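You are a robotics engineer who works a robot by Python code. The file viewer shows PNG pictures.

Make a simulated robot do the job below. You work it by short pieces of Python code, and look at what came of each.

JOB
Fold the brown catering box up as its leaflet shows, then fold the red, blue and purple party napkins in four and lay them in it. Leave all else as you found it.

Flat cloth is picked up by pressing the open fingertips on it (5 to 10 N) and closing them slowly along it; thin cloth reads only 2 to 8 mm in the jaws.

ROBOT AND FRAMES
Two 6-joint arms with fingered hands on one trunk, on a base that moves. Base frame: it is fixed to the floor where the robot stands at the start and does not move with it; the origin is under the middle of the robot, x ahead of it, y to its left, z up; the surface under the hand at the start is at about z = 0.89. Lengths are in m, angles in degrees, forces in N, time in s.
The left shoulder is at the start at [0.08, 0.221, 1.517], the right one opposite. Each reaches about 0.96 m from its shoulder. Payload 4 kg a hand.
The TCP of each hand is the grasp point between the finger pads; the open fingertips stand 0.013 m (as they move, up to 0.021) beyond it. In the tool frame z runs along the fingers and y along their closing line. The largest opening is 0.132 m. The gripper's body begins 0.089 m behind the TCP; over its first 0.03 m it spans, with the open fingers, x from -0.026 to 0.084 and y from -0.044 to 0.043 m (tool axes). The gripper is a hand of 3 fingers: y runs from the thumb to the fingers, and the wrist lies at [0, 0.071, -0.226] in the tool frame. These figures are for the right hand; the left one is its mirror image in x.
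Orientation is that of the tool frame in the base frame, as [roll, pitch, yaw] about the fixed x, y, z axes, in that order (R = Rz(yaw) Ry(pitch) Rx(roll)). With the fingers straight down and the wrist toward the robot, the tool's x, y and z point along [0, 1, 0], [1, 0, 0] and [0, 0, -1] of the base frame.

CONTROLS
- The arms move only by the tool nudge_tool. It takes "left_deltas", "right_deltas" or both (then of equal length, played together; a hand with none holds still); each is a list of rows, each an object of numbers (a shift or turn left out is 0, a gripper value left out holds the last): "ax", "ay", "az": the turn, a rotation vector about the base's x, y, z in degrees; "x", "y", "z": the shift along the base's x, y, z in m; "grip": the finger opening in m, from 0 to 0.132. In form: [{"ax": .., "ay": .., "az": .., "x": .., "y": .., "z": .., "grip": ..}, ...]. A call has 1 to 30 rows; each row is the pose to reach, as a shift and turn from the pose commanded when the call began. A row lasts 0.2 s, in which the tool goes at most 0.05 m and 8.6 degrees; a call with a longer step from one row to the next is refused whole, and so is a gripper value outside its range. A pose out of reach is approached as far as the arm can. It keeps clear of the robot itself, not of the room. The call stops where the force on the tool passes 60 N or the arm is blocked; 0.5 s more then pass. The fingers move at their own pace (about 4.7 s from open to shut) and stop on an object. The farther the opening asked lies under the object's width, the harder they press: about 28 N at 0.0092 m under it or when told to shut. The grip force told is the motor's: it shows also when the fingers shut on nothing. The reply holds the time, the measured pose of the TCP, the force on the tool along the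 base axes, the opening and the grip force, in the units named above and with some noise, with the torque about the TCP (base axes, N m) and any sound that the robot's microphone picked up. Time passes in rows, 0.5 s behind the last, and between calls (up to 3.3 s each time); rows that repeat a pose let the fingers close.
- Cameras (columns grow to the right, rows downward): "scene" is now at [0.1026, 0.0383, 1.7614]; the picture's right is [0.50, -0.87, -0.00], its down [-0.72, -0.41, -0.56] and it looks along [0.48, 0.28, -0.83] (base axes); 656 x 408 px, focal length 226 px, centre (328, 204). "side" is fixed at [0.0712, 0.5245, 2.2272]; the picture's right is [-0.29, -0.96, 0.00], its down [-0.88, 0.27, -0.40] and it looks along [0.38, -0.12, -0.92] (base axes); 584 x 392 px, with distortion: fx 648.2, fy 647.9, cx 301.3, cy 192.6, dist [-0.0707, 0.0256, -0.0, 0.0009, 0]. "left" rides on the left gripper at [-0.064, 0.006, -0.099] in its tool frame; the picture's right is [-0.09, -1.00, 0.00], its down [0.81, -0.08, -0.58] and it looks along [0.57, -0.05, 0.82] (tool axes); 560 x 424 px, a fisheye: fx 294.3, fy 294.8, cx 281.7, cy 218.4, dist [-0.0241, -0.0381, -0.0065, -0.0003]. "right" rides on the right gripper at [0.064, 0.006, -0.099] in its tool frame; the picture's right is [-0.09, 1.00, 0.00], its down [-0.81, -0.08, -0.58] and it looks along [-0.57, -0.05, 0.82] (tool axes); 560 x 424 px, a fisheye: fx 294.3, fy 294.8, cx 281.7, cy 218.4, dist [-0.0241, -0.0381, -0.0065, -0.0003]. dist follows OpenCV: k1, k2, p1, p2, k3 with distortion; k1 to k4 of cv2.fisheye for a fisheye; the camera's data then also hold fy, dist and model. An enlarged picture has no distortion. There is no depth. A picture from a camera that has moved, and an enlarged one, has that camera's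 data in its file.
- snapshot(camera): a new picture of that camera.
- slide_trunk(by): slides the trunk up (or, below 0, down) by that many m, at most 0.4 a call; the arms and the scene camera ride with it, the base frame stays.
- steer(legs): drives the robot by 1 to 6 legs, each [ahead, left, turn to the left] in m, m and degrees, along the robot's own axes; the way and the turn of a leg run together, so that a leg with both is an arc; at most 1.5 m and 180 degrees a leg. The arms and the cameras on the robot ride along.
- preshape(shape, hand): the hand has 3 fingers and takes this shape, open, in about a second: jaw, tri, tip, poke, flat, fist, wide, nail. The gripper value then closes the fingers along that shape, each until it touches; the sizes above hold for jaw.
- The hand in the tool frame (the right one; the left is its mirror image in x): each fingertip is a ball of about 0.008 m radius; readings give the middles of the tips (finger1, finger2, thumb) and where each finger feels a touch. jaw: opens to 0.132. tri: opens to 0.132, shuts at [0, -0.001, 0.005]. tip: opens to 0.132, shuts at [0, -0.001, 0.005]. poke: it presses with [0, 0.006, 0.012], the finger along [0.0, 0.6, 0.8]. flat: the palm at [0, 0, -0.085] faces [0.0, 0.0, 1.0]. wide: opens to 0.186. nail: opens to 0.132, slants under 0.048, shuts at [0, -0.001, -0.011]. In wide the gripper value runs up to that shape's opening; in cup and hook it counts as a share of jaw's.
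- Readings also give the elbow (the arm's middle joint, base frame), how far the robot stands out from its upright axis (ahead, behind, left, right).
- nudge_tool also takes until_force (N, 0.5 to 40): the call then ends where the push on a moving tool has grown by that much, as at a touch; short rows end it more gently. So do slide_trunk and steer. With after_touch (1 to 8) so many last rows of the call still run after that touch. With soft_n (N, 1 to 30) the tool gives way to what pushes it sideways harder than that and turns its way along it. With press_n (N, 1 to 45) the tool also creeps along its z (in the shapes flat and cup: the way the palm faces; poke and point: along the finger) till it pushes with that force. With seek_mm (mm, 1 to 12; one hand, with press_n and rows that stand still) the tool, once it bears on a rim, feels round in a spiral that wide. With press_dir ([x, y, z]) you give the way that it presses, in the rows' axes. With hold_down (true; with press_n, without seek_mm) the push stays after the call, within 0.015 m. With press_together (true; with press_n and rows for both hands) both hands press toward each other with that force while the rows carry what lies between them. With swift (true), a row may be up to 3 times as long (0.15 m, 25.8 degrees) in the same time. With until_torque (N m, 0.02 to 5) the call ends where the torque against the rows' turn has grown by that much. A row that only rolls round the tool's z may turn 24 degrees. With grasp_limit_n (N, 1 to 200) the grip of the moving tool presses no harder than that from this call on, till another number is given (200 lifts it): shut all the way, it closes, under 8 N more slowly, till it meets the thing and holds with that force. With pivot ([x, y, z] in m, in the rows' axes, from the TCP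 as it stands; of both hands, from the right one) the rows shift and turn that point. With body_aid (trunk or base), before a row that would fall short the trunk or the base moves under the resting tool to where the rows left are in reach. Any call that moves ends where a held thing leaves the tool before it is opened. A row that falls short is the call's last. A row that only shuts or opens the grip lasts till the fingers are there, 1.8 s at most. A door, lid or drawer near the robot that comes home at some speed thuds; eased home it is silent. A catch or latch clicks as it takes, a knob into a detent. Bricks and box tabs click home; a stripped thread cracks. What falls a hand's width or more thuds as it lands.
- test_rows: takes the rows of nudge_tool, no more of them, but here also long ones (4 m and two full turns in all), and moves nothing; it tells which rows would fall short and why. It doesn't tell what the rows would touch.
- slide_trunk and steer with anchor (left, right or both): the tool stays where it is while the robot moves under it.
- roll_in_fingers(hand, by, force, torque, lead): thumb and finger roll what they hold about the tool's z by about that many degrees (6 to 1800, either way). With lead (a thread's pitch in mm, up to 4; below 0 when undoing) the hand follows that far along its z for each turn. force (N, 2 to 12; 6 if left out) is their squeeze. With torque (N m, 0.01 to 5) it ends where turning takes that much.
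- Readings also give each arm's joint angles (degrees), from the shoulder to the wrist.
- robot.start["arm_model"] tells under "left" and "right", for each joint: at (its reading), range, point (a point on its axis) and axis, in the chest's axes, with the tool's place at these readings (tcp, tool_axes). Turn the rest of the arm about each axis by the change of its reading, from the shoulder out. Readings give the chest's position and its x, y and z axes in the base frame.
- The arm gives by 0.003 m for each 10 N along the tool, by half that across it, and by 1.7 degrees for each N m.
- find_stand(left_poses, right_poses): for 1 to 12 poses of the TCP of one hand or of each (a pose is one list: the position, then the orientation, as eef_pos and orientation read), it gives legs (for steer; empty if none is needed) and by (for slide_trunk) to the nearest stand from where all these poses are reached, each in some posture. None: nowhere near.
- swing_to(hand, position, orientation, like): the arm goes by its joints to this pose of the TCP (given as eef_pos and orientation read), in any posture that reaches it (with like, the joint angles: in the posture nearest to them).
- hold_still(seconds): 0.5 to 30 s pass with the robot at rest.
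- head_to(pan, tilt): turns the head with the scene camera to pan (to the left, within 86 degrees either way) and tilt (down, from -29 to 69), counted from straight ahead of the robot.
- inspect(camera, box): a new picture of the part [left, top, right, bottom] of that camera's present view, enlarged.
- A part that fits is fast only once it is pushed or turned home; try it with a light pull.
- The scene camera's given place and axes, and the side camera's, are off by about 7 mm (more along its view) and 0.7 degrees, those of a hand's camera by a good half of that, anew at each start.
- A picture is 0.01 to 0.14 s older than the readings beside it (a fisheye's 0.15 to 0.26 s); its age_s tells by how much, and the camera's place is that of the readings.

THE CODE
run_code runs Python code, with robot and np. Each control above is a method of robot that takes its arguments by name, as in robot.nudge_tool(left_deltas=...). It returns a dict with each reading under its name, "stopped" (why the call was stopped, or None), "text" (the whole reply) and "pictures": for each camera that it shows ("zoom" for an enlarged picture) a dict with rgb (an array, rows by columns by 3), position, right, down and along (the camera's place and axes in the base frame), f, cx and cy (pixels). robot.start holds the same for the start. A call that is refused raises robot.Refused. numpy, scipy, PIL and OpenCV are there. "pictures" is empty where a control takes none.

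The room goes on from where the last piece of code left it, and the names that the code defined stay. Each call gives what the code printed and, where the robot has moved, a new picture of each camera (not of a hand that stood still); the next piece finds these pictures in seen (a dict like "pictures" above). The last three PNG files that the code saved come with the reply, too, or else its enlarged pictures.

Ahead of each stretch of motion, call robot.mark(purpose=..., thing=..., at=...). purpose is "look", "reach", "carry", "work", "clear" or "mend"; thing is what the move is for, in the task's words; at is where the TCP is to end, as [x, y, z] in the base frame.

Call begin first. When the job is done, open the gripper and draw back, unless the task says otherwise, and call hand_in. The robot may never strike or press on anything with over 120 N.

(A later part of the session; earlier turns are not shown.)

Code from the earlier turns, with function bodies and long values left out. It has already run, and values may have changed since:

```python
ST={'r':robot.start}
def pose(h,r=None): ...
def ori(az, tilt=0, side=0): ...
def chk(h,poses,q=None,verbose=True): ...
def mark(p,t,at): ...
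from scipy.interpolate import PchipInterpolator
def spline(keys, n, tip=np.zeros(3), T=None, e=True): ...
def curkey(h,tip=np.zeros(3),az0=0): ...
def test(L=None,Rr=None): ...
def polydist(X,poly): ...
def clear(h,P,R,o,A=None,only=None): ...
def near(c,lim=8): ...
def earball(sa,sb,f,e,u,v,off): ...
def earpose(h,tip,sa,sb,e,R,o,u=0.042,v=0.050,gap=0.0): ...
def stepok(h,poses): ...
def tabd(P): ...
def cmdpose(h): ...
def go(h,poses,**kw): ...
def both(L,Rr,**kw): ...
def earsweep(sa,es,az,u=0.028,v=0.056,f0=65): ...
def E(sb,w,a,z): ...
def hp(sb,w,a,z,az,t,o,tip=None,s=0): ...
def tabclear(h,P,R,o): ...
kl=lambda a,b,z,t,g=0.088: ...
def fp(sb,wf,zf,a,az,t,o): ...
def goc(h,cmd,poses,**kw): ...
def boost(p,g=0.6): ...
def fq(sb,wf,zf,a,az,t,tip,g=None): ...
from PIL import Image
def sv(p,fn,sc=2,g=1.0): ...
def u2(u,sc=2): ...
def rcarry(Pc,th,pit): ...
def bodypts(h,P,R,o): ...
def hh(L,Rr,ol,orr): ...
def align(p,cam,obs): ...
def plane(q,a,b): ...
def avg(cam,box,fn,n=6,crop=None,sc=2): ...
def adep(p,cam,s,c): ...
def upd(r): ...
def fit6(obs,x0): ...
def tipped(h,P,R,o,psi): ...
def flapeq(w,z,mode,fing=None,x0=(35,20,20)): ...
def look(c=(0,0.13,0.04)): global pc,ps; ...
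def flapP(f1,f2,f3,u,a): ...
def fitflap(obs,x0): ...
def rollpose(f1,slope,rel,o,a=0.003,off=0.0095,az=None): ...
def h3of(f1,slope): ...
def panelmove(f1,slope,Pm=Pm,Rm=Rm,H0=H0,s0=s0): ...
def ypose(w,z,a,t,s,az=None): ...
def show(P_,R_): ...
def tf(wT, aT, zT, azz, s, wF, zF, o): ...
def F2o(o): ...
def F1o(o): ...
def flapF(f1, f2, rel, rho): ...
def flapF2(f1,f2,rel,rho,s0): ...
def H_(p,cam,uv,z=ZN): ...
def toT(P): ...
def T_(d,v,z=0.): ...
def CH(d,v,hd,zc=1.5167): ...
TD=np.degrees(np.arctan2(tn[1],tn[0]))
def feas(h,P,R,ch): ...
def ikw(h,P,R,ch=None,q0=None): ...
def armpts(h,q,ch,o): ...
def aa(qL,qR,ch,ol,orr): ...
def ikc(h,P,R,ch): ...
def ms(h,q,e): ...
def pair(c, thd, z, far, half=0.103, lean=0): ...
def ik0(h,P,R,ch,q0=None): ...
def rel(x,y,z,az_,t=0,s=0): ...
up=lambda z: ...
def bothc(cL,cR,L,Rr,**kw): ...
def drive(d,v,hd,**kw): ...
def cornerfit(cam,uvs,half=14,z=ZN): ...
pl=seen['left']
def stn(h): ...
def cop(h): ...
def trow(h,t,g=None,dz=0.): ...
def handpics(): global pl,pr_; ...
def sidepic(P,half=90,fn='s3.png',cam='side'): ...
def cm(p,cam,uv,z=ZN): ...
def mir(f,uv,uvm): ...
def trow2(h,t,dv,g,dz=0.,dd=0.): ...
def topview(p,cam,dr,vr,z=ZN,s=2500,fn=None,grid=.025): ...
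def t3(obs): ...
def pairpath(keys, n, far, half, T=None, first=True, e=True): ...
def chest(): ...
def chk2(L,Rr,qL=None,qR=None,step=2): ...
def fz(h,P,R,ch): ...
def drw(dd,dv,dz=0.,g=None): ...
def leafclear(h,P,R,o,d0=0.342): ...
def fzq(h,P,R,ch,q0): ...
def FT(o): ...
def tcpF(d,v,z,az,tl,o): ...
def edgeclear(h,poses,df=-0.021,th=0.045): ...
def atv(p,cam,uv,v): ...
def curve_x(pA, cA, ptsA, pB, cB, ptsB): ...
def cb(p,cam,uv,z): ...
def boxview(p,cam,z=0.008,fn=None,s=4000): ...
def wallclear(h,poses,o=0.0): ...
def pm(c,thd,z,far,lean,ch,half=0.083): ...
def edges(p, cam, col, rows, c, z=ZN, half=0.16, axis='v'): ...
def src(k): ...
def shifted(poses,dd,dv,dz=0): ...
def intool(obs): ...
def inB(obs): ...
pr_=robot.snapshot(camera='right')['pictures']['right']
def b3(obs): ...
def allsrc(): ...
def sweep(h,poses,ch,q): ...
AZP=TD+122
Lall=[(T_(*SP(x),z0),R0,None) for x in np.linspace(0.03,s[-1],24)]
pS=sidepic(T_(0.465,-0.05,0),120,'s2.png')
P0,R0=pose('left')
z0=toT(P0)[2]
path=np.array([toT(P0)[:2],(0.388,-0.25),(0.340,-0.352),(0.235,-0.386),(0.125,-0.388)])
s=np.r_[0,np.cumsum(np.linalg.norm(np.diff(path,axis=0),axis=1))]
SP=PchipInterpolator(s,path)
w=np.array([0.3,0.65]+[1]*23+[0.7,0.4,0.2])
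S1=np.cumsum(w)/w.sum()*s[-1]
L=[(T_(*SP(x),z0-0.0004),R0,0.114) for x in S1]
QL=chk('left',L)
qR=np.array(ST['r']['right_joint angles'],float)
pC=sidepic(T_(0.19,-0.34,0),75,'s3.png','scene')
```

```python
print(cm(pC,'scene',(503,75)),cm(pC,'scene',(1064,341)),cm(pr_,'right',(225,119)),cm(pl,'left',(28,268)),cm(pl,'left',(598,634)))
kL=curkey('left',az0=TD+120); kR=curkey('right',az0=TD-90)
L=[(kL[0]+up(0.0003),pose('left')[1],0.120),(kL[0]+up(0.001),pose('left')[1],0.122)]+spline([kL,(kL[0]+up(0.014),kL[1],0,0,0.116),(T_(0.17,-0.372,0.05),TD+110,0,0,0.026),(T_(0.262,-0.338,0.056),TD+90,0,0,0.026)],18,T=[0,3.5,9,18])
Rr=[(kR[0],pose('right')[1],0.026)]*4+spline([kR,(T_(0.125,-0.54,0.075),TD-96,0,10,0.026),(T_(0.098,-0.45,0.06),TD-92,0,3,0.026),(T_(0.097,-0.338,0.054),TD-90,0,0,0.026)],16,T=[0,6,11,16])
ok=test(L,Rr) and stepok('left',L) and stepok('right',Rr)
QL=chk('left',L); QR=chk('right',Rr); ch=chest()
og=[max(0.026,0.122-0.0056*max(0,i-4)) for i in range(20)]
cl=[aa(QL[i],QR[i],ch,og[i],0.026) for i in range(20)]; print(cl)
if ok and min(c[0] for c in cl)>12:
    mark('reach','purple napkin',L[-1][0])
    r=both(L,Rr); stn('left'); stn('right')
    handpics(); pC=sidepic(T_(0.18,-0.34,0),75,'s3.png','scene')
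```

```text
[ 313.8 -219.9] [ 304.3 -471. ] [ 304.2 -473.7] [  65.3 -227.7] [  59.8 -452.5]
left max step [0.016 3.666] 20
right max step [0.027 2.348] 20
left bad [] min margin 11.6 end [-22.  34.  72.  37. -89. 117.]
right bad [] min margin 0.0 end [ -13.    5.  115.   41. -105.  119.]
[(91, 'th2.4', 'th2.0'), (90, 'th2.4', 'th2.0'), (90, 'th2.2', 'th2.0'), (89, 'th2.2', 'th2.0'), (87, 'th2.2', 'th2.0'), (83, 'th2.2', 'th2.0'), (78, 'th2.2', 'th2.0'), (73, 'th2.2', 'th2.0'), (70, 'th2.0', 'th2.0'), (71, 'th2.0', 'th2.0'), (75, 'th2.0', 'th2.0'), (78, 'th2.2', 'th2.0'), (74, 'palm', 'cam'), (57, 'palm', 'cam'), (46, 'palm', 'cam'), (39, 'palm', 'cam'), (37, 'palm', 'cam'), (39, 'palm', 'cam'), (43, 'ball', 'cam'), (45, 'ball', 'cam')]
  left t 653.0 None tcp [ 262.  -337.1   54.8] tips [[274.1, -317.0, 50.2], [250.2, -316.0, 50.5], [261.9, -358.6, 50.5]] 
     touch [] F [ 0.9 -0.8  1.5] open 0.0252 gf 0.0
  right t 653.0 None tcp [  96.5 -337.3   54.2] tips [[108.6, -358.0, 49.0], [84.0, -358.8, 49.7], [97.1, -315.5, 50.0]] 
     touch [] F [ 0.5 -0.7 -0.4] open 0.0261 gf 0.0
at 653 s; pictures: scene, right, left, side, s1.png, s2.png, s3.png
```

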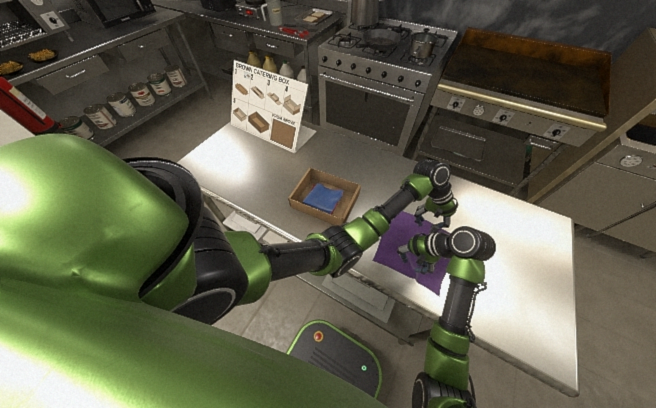

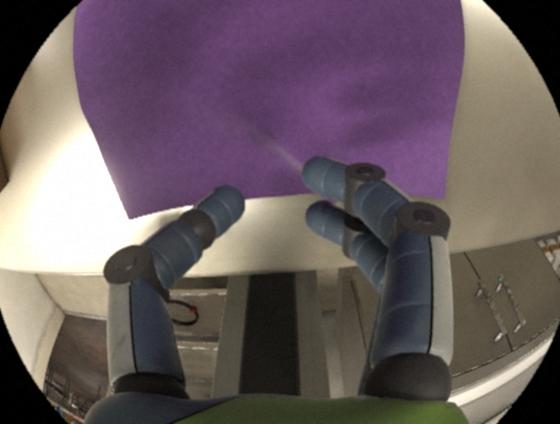

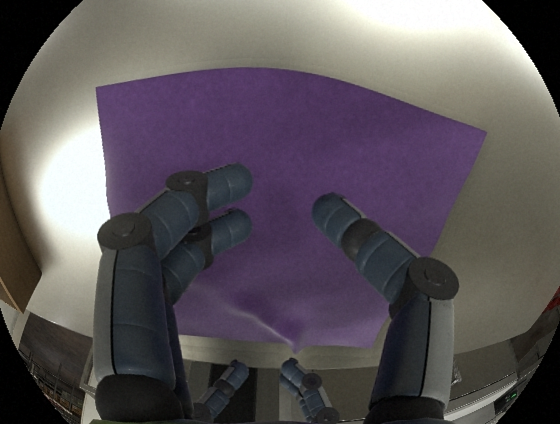

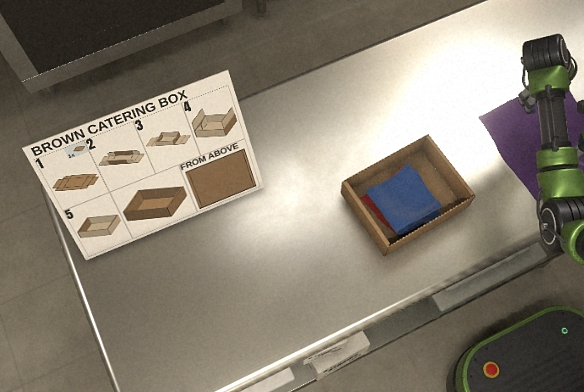

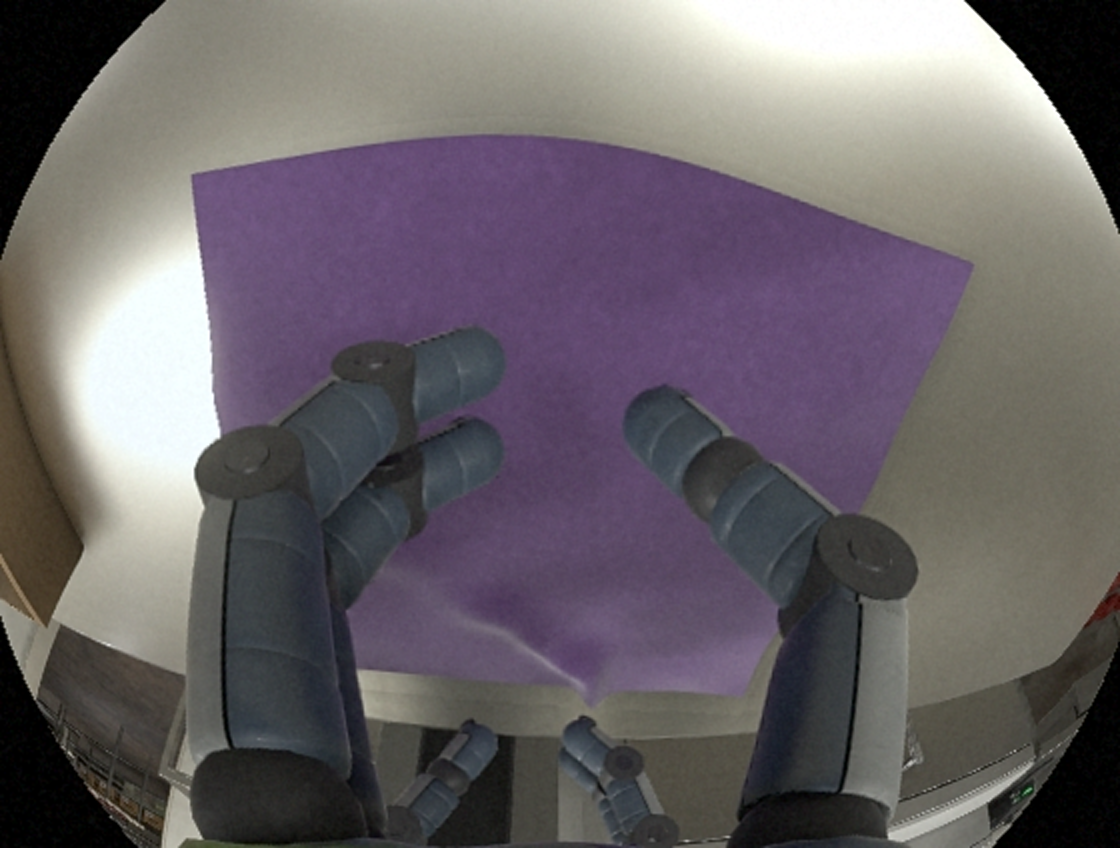

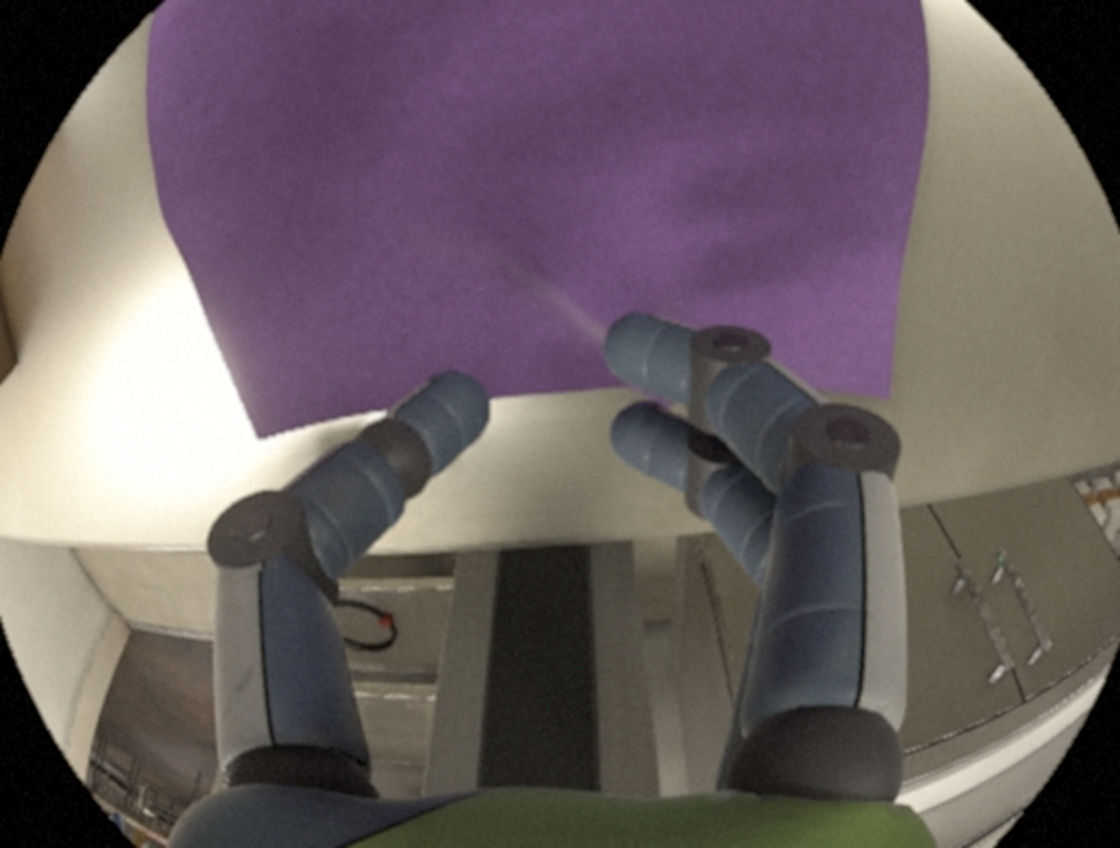

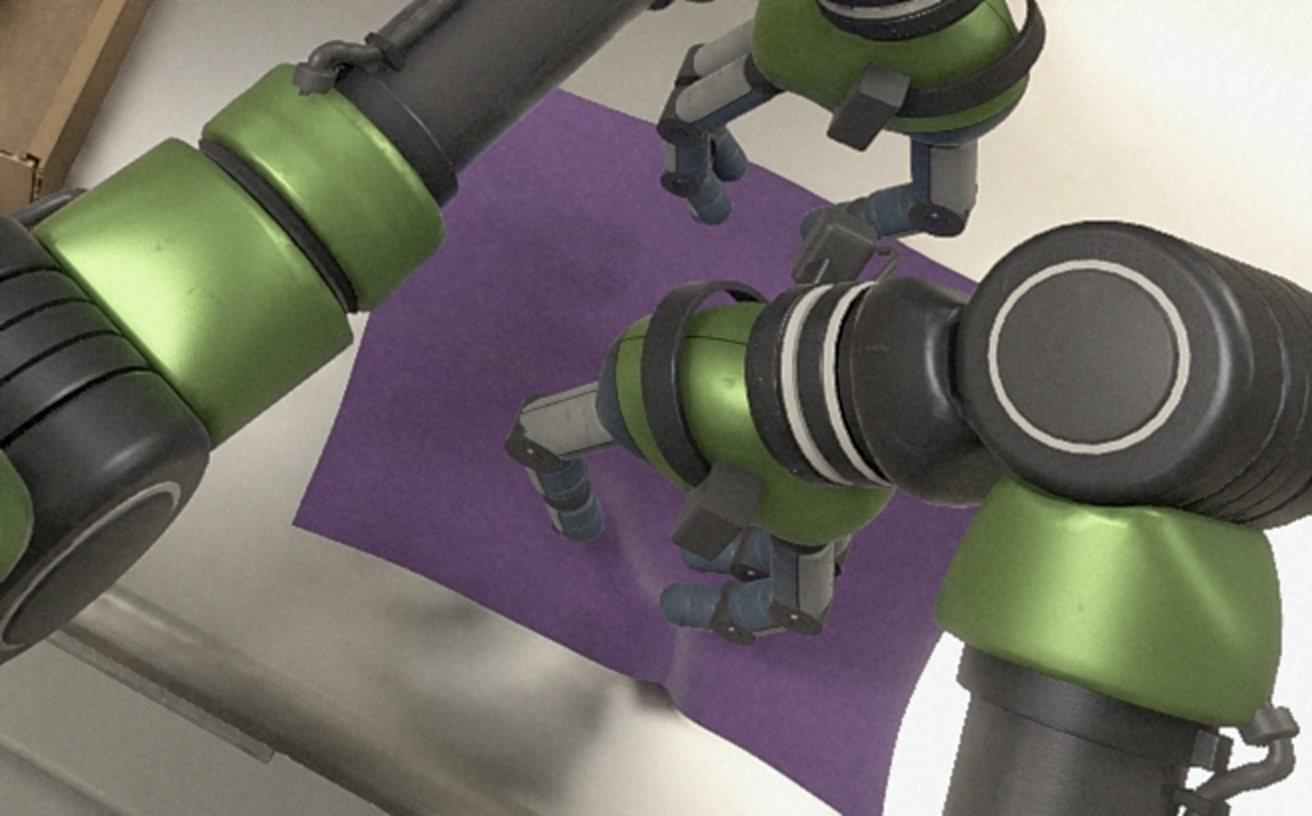

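```python
print('far',cm(pl,'left',(191,176)),cm(pl,'left',(974,265)),'near',cm(pr_,'right',(258,439)),cm(pr_,'right',(891,399)),cm(pC,'scene',(292,524)))
for e in edges(pl,'left','purple',[0.22,0.235,0.25,0.265,0.28,0.295],-0.342,half=0.14): print('L',[float(x) for x in e])
for e in edges(pr_,'right','purple',[0.07,0.085,0.1,0.115,0.13,0.15,0.17],-0.342,half=0.14): print('R',[float(x) for x in e])
print(edges(pl,'left','purple',[-0.32,-0.345,-0.37],0.28,half=0.06,axis='d'))
print(edges(pr_,'right','purple',[-0.335,-0.345,-0.355],0.08,half=0.06,axis='d'))
topview(pl,'left',(0.03,0.33),(-0.49,-0.19),fn='s1.png',s=3000);
topview(pr_,'right',(0.03,0.33),(-0.49,-0.19),fn='s2.png',s=3000);
pC=sidepic(T_(0.08,-0.36,0),30,'s3.png','scene')
```

```text
far [ 307.8 -220.9] [ 303.7 -469.3] near [  61.7 -224.9] [  57.8 -456.6] [  60.1 -222.5]
L [220.0, -460.4, -217.6, -339.0, 242.8]
L [235.0, -460.0, -221.2, -340.6, 238.8]
L [250.0, -461.0, -223.6, -342.3, 237.4]
L [265.0, -462.8, -223.0, -342.9, 239.8]
L [280.0, -465.4, -222.8, -344.1, 242.6]
L [295.0, -467.6, -222.0, -344.8, 245.6]
R [70.0, -453.6, -229.0, -341.3, 224.6]
R [85.0, -452.0, -231.6, -341.8, 220.4]
R [100.0, -451.2, -231.4, -341.3, 219.8]
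R [115.0, -451.6, -225.4, -338.5, 226.2]
R [130.0, -453.6, -221.6, -337.6, 232.0]
R [150.0, -456.8, -216.0, -336.4, 240.8]
R [170.0, -459.4, -215.4, -337.4, 244.0]
[(-320, np.float64(220.2), np.float64(314.6), np.float64(267.4), np.float64(94.4)), (-345, np.float64(220.0), np.float64(314.0), np.float64(267.0), np.float64(94.0)), (-370, np.float64(227.6), np.float64(311.6), np.float64(269.6), np.float64(84.0))]
[(-335, np.float64(70.0), np.float64(139.8), np.float64(104.9), np.float64(69.8)), (-345, np.float64(70.0), np.float64(139.8), np.float64(104.9), np.float64(69.8)), (-355, np.float64(70.2), np.float64(139.8), np.float64(105.0), np.float64(69.6))]
at 653 s; pictures: s1.png, s2.png, s3.png
```

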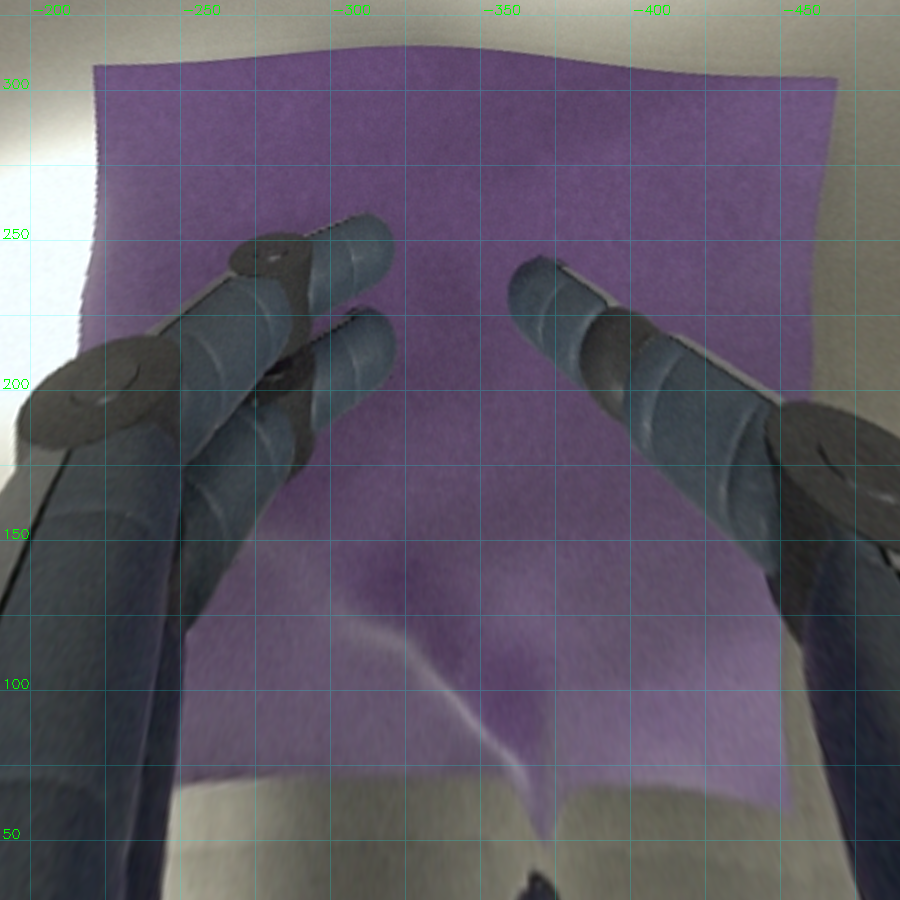

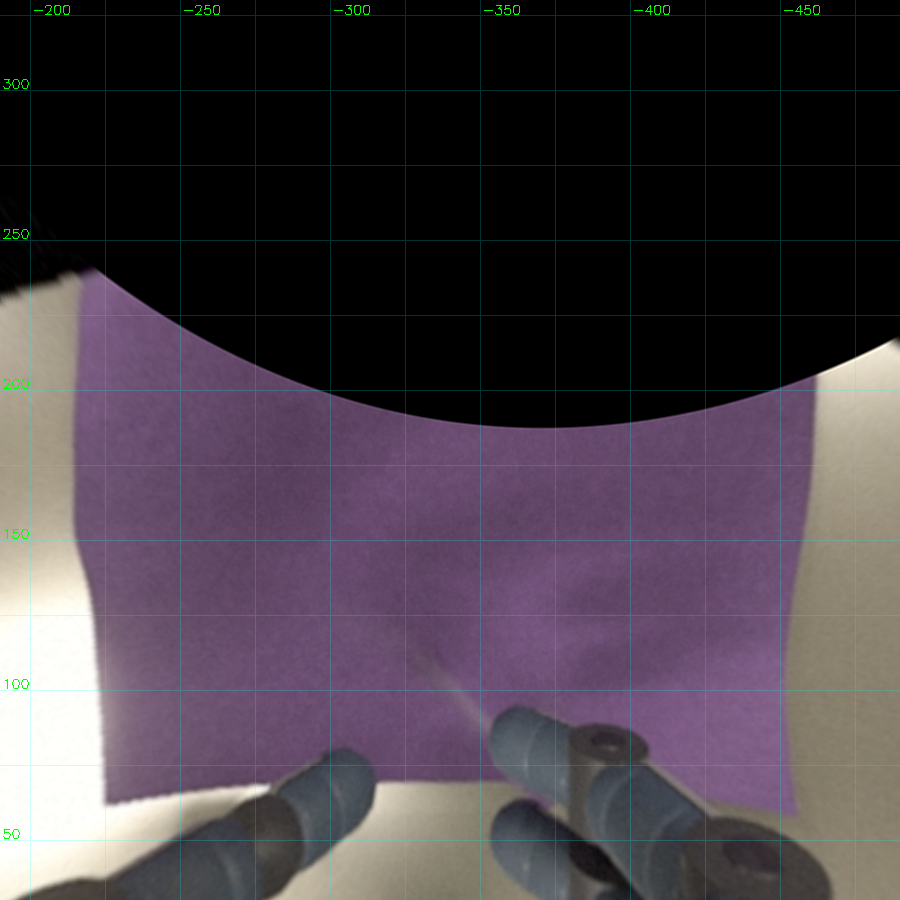

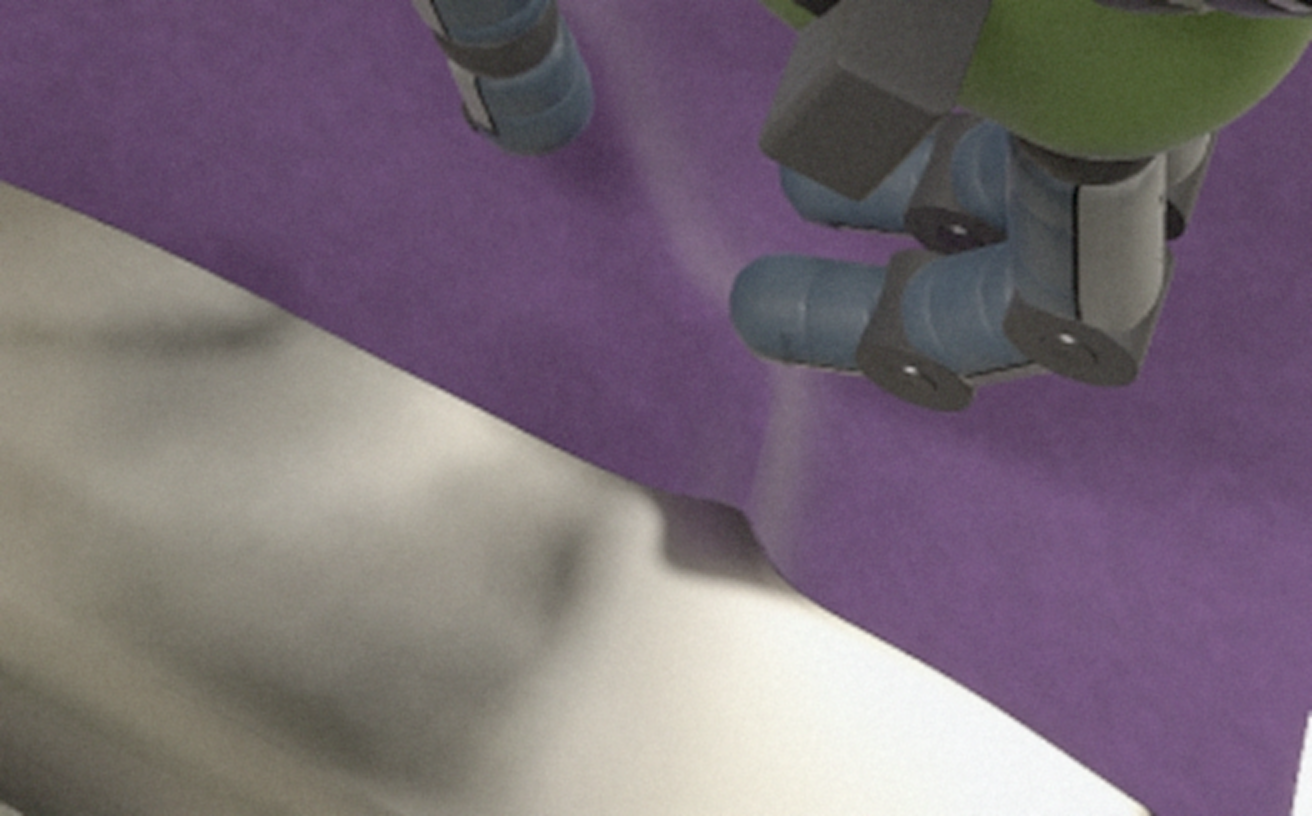

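```python
kL=curkey('left',az0=TD+90); kR=curkey('right',az0=TD-90)
tL=T_(0.2705,-0.3480,0.0165); tR=T_(0.1055,-0.3455,0.0165)
L=spline([kL,(tL+up(0.014),TD+89,-0.3,0,None),(tL,TD+89,-0.3,0,None)],6)
Rr=spline([kR,(tR+up(0.014),TD-91,-0.5,0,None),(tR,TD-91,-0.5,0,None)],6)
assert test(L,Rr); chk2(L,Rr)
mark('reach','purple napkin',tL)
r=both(L,Rr); stn('left'); stn('right')
BASE={h:(np.array(r[h+'_ft_force']),np.array(r[h+'_moment'])) for h in ('left','right')}
mark('work','purple napkin',tL-up(0.003))
r=upd(robot.nudge_tool(left_deltas=[dict(z=0.0)]*7,right_deltas=[dict(z=0.0)]*7,press_n=6.5))
for h in ('left','right'): stn(h); cop(h); print(curkey(h)[1:4])
handpics()
im1=topview(pl,'left',(0.03,0.33),(-0.49,-0.19),s=2000); im2=topview(pr_,'right',(0.03,0.33),(-0.49,-0.19),s=2000); Image.fromarray(np.hstack([im1,im2])).save('s3.png')
```

```text
left bad [] min margin 27.1 end [-23.  36.  63.  37. -83. 112.]
right bad [] min margin 10.5 end [ -12.    3.  110.   39. -101.  114.]
[(45, 'ball', 'cam'), (44, 'ball', 'cam'), (44, 'ball', 'cam')]
  left t 655.4 None tcp [ 270.4 -347.9   15.8] tips [[282.7, -328.1, 11.2], [258.9, -326.7, 11.6], [269.9, -369.4, 11.5]] 
     touch [] F [ 0.9 -0.6  1.4] open 0.0252 gf 0.0
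  right t 655.4 None tcp [ 106.  -345.5   16.3] tips [[117.9, -366.3, 11.2], [93.3, -366.9, 12.0], [106.7, -323.8, 11.9]] 
     touch [] F [ 0.2 -0.6 -0.1] open 0.0261 gf 0.1
  left t 657.0 None tcp [ 270.4 -347.6   14.1] tips [[282.8, -327.8, 9.5], [258.9, -326.4, 9.9], [269.9, -369.1, 9.8]] 
     touch [None, None, [271.3, -371.0, -1.0]] F [ 1.3 -0.8  6.1] open 0.0267 gf 0.1
     left F tool [-0.4 -0.1 -4.7] M [-0.209  0.052  0.01 ] cop y 44.9 tips [[-0.0121, 0.02, 0.0046], [0.0118, 0.0211, 0.0043], [0.0002, -0.0215, 0.0043]]
(np.float64(97.79982546698619), np.float64(-0.09999984769117491), np.float64(0.10000015230859392))
  right t 657.0 None tcp [ 106.6 -344.1   14.3] tips [[118.5, -364.9, 9.2], [93.9, -365.5, 10.0], [107.4, -322.3, 9.9]] 
     touch [None, None, [106.0, -321.6, 0.3]] F [ 0.4 -1.6  7.5] open 0.0264 gf 0.1
     right F tool [ 0.2  1.  -7.6] M [-0.052 -0.058 -0.011] cop y 5.2 tips [[0.0121, 0.0206, 0.0053], [-0.0125, 0.0215, 0.0045], [0.0005, -0.0218, 0.0042]]
(np.float64(-82.00087268633595), np.float64(-0.4999992384373129), np.float64(0.1000038078308404))
at 657 s; pictures: scene, right, left, side, s1.png, s2.png, s3.png
```

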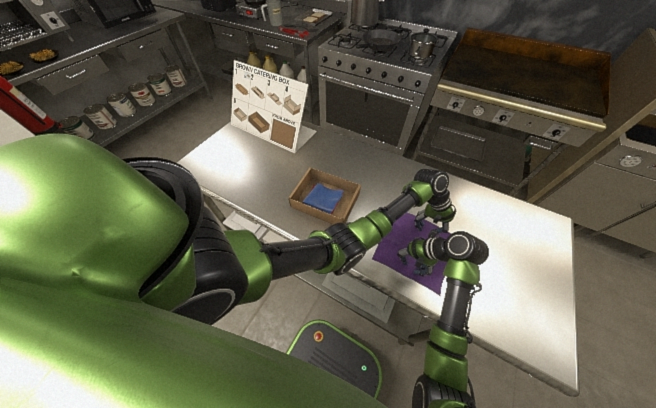

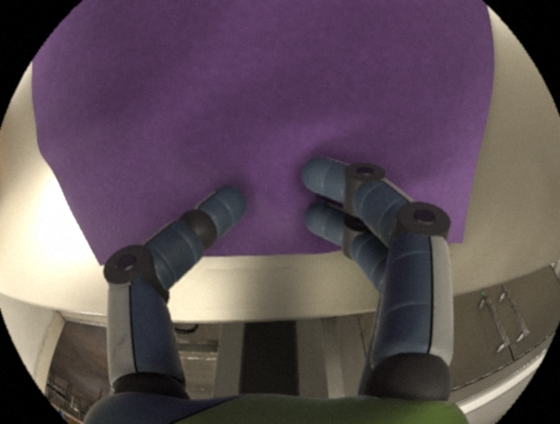

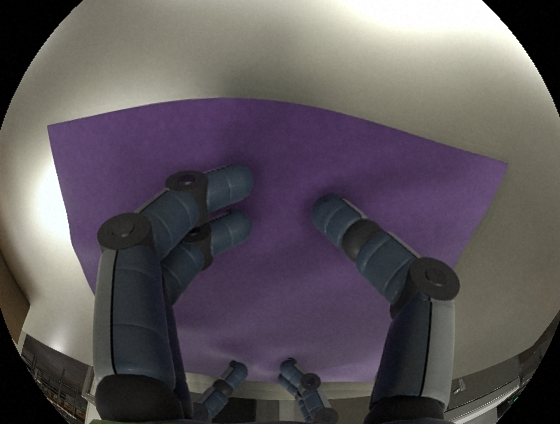

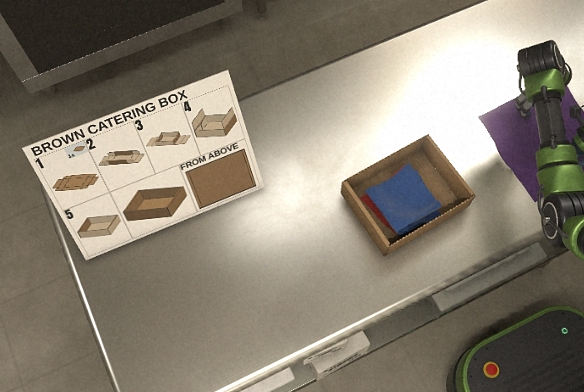

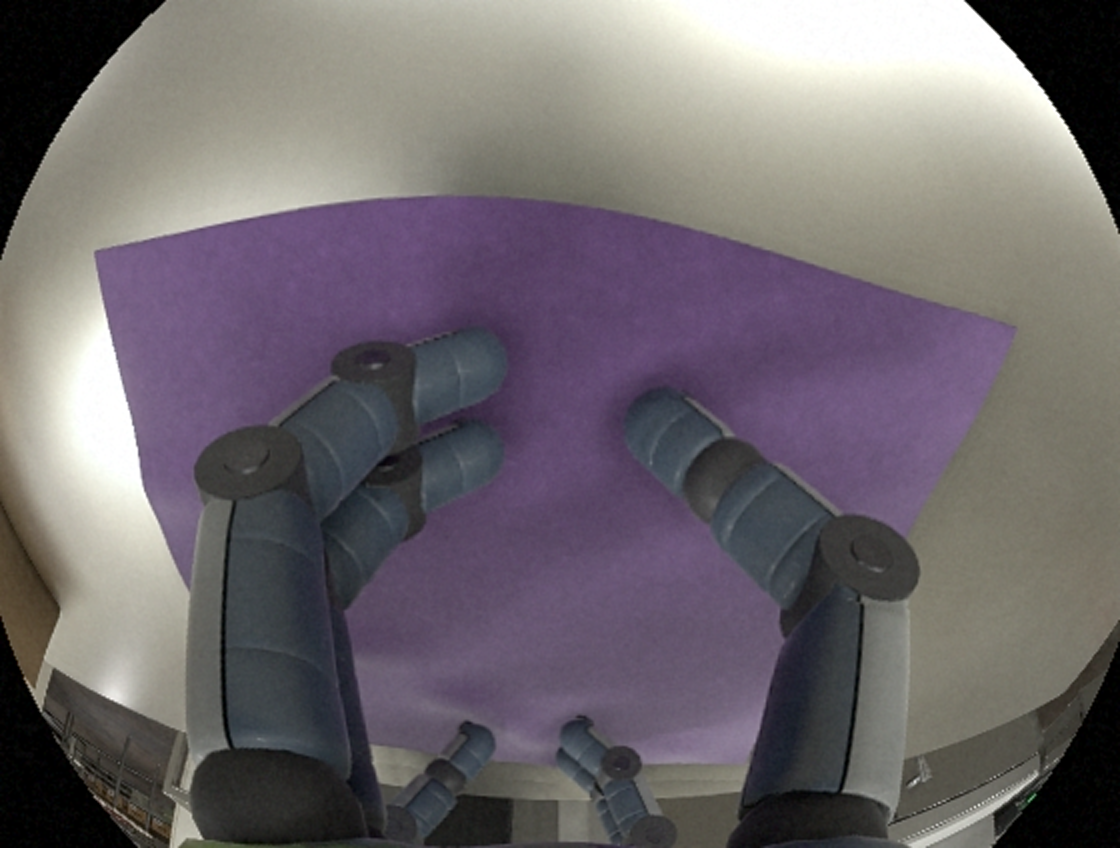

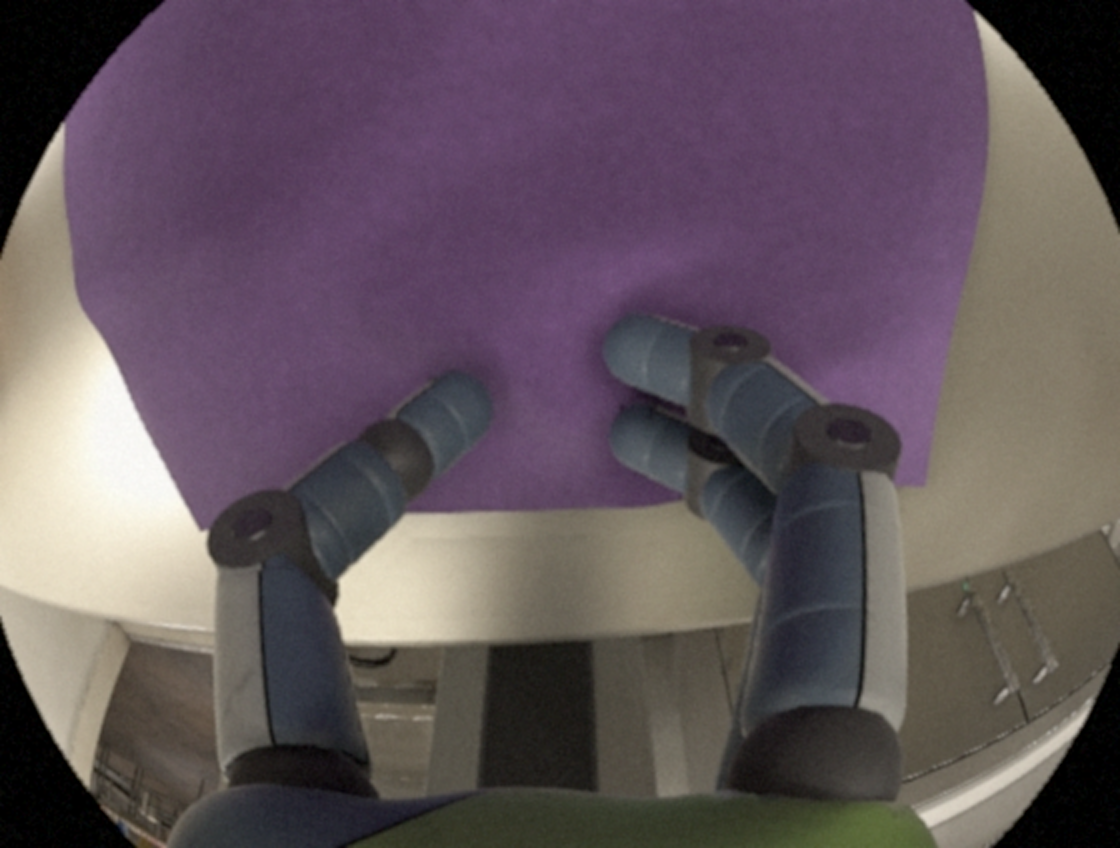

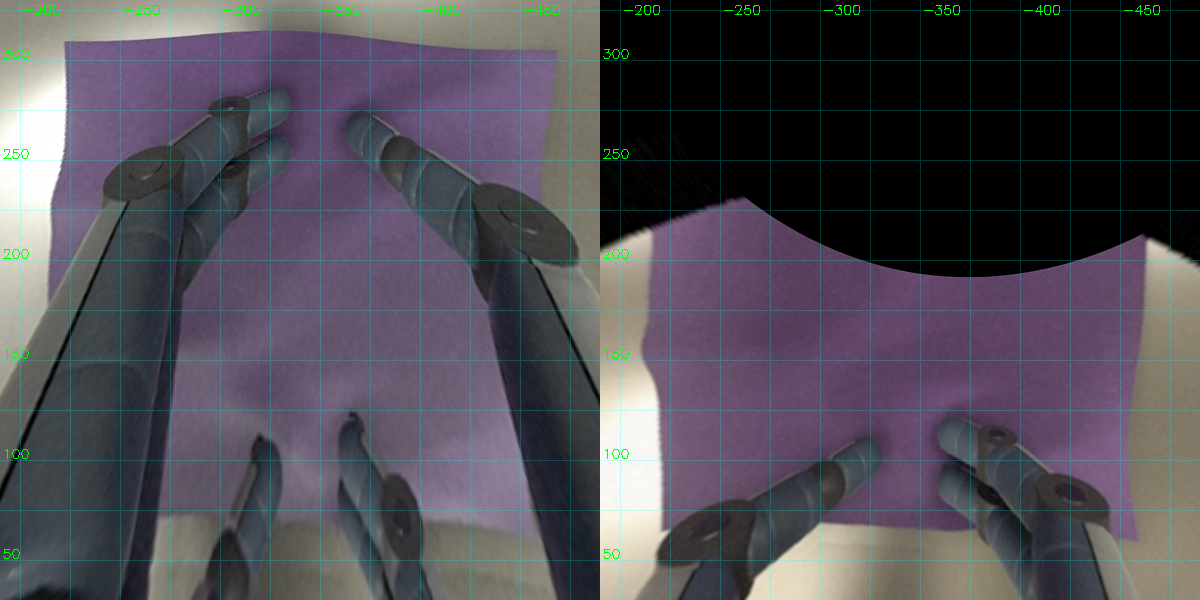

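```python
G=(0.023,0.019,0.015,0.011,0.007,0.003,0.0)
r=upd(robot.nudge_tool(left_deltas=[dict(z=0.0,grip=g) for g in G],right_deltas=[dict(z=0.0,grip=g) for g in G],press_n=6.5,grasp_limit_n=12))
for h in ('left','right'): stn(h); cop(h)
handpics()
im1=topview(pl,'left',(0.03,0.33),(-0.49,-0.19),s=2000); im2=topview(pr_,'right',(0.03,0.33),(-0.49,-0.19),s=2000); Image.fromarray(np.hstack([im1,im2])).save('s3.png')
```

```text
EXTRA stopped in row 2 (left hand) the held thing left the tool; the commanded pose is now the measured one
  left t 658.4 stopped in row 2 (left hand): the held thing left the tool; the commanded pose is now the measured one tcp [ 270.9 -348.5   14.3] tips [[283.0, -330.7, 9.1], [259.0, -331.7, 9.7], [271.1, -367.9, 10.2]] 
     touch [] F [ 0.2 -1.   6.9] open 0.0197 gf 0.1
     left F tool [ 0.7 -0.4 -5.5] M [-0.032  0.016  0.01 ] cop y 6.9 tips [[-0.0118, 0.018, 0.0052], [0.0122, 0.0166, 0.0047], [-0.0005, -0.0194, 0.0041]]
  right t 658.4 stopped in row 2 (left hand): the held thing left the tool; the commanded pose is now the measured one tcp [ 105.5 -344.3   12.5] tips [[117.5, -355.8, 9.4], [93.2, -354.4, 10.0], [106.4, -333.4, 10.3]] 
     touch [None, None, [105.0, -333.4, -0.1]] F [0.6 0.  2. ] open 0.013 gf 6.0
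     right F tool [ 0.4 -0.6 -2.1] M [-0.075 -0.041 -0.01 ] cop y 39.6 tips [[0.0121, 0.0113, 0.0032], [-0.0122, 0.0102, 0.0026], [0.0008, -0.011, 0.0021]]
at 658 s; pictures: scene, right, left, side, s1.png, s2.png, s3.png
```

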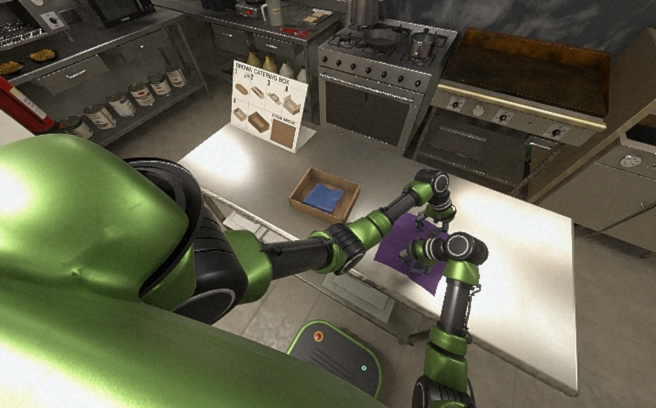

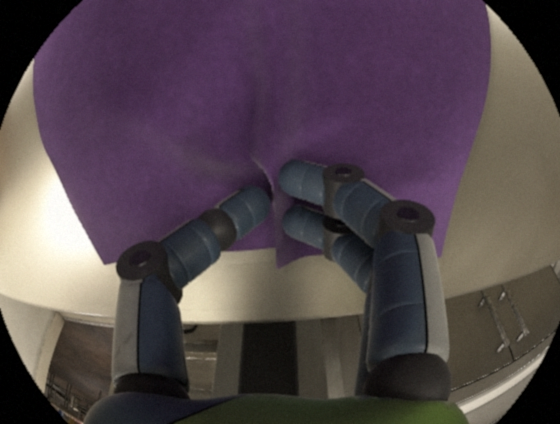

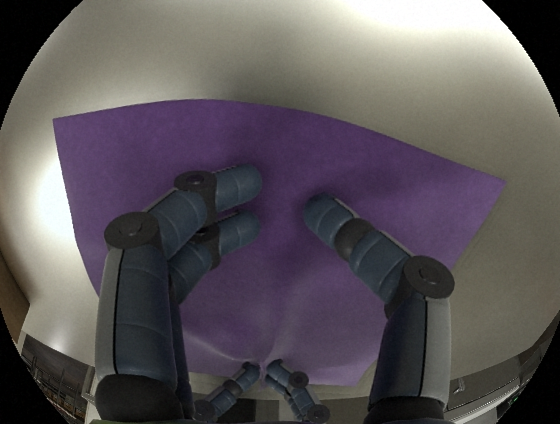

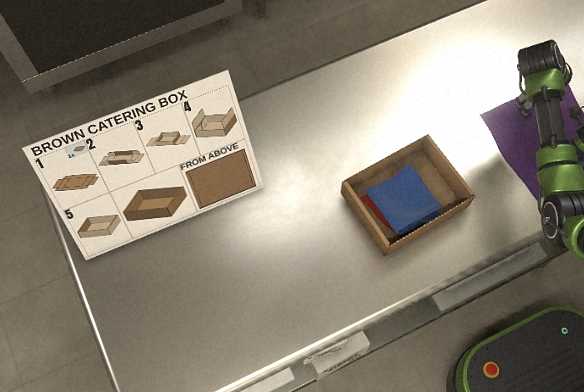

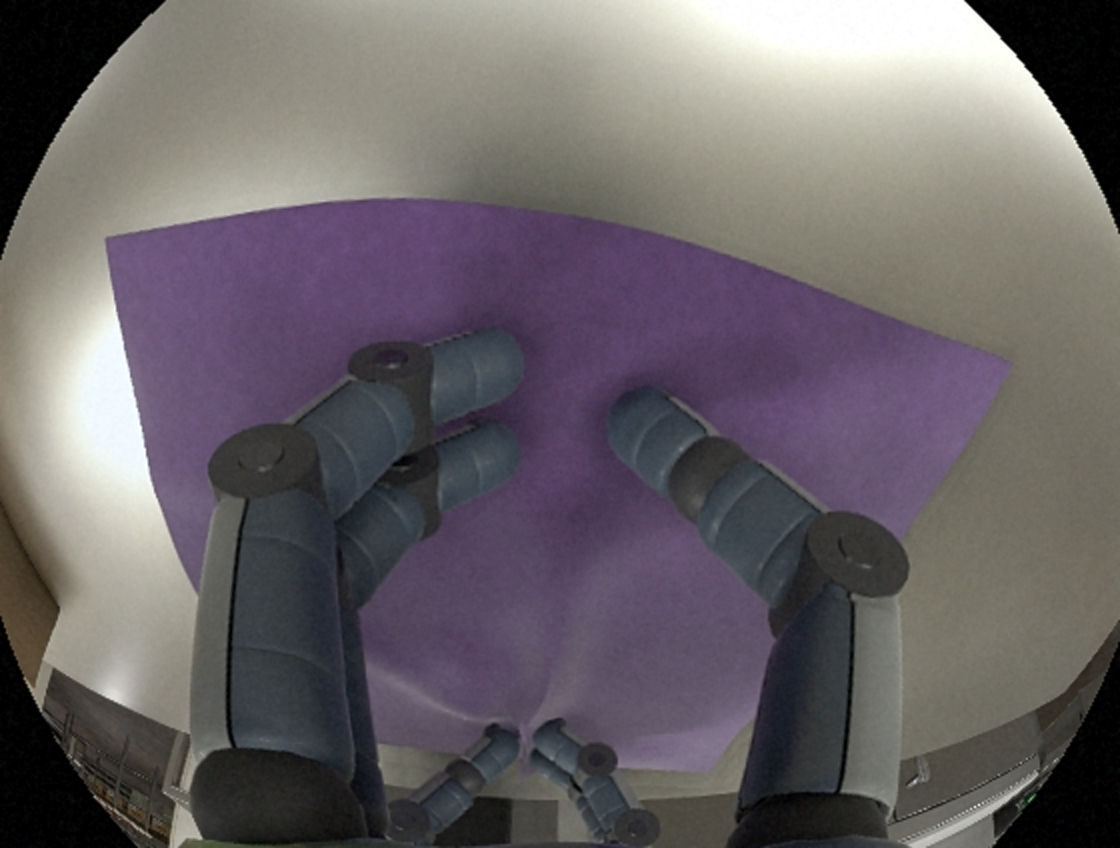

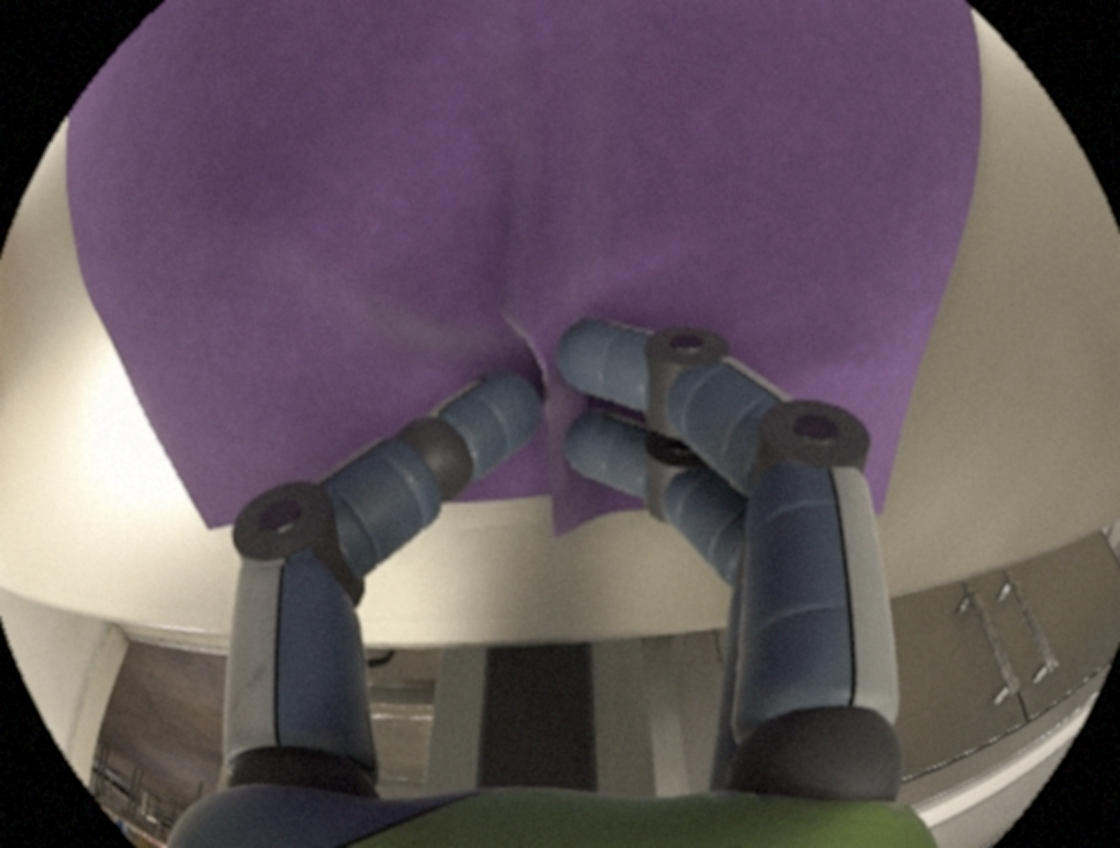

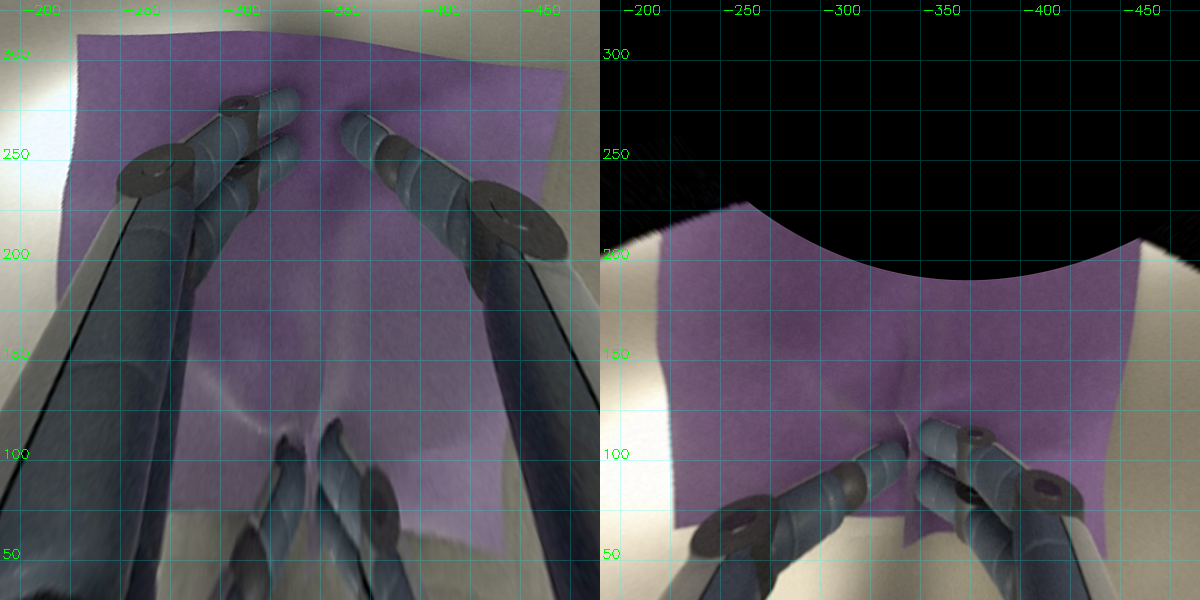

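```python
r=upd(robot.nudge_tool(right_deltas=[dict(z=0.0,grip=g) for g in (0.005,0.0)],press_n=5,grasp_limit_n=12)); stn('right')
mark('work','purple napkin',pose('right')[0]+up(0.04))
r=upd(robot.nudge_tool(right_deltas=[drw(0,0,0.004),drw(0,0,0.012),drw(0.001,0,0.022),drw(0.002,0,0.032),drw(0.003,0,0.040)]))
for h in ('left','right'): stn(h)
cop('left')
handpics()
for e in edges(pl,'left','purple',[0.25,0.265,0.28,0.29],-0.345,half=0.14): print('L',[float(x) for x in e])
im1=topview(pl,'left',(0.03,0.33),(-0.49,-0.19),s=2000); im2=topview(pr_,'right',(0.03,0.33),(-0.49,-0.19),s=2000); Image.fromarray(np.hstack([im1,im2])).save('s3.png')
```

```text
right t 660.0 None tcp [ 106.1 -344.1   11.9] tips [[117.6, -352.5, 9.3], [93.9, -351.9, 8.8], [105.8, -335.9, 11.1]] 
     touch [] F [ 0.1 -1.2  6.6] open 0.0101 gf 11.8
  left t 661.6 None tcp [ 271.1 -347.7   14.6] tips [[284.4, -331.3, 9.1], [259.5, -330.8, 9.0], [271.1, -366.9, 10.5]] 
     touch [] F [ 0.3 -0.2  7. ] open 0.0186 gf 0.0
  right t 661.6 None tcp [ 108.7 -344.4   50.5] tips [[120.2, -352.8, 47.9], [96.6, -352.5, 47.1], [108.8, -336.3, 48.3]] 
     touch [] F [ 0.9 -0.3 -0.8] open 0.0064 gf 11.4
     left F tool [ 0.7  0.4 -5.6] M [0.037 0.025 0.02 ] cop y -7.5 tips [[-0.013, 0.0166, 0.0055], [0.0119, 0.0168, 0.0056], [-0.0002, -0.0192, 0.0041]]
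L [250.0, -458.4, -227.8, -343.1, 230.6]
L [265.0, -463.4, -229.2, -346.3, 234.2]
L [280.0, -468.6, -229.2, -348.9, 239.4]
L [290.0, -447.2, -228.6, -337.9, 218.6]
at 662 s; pictures: scene, right, side, s1.png, s2.png, s3.png
```

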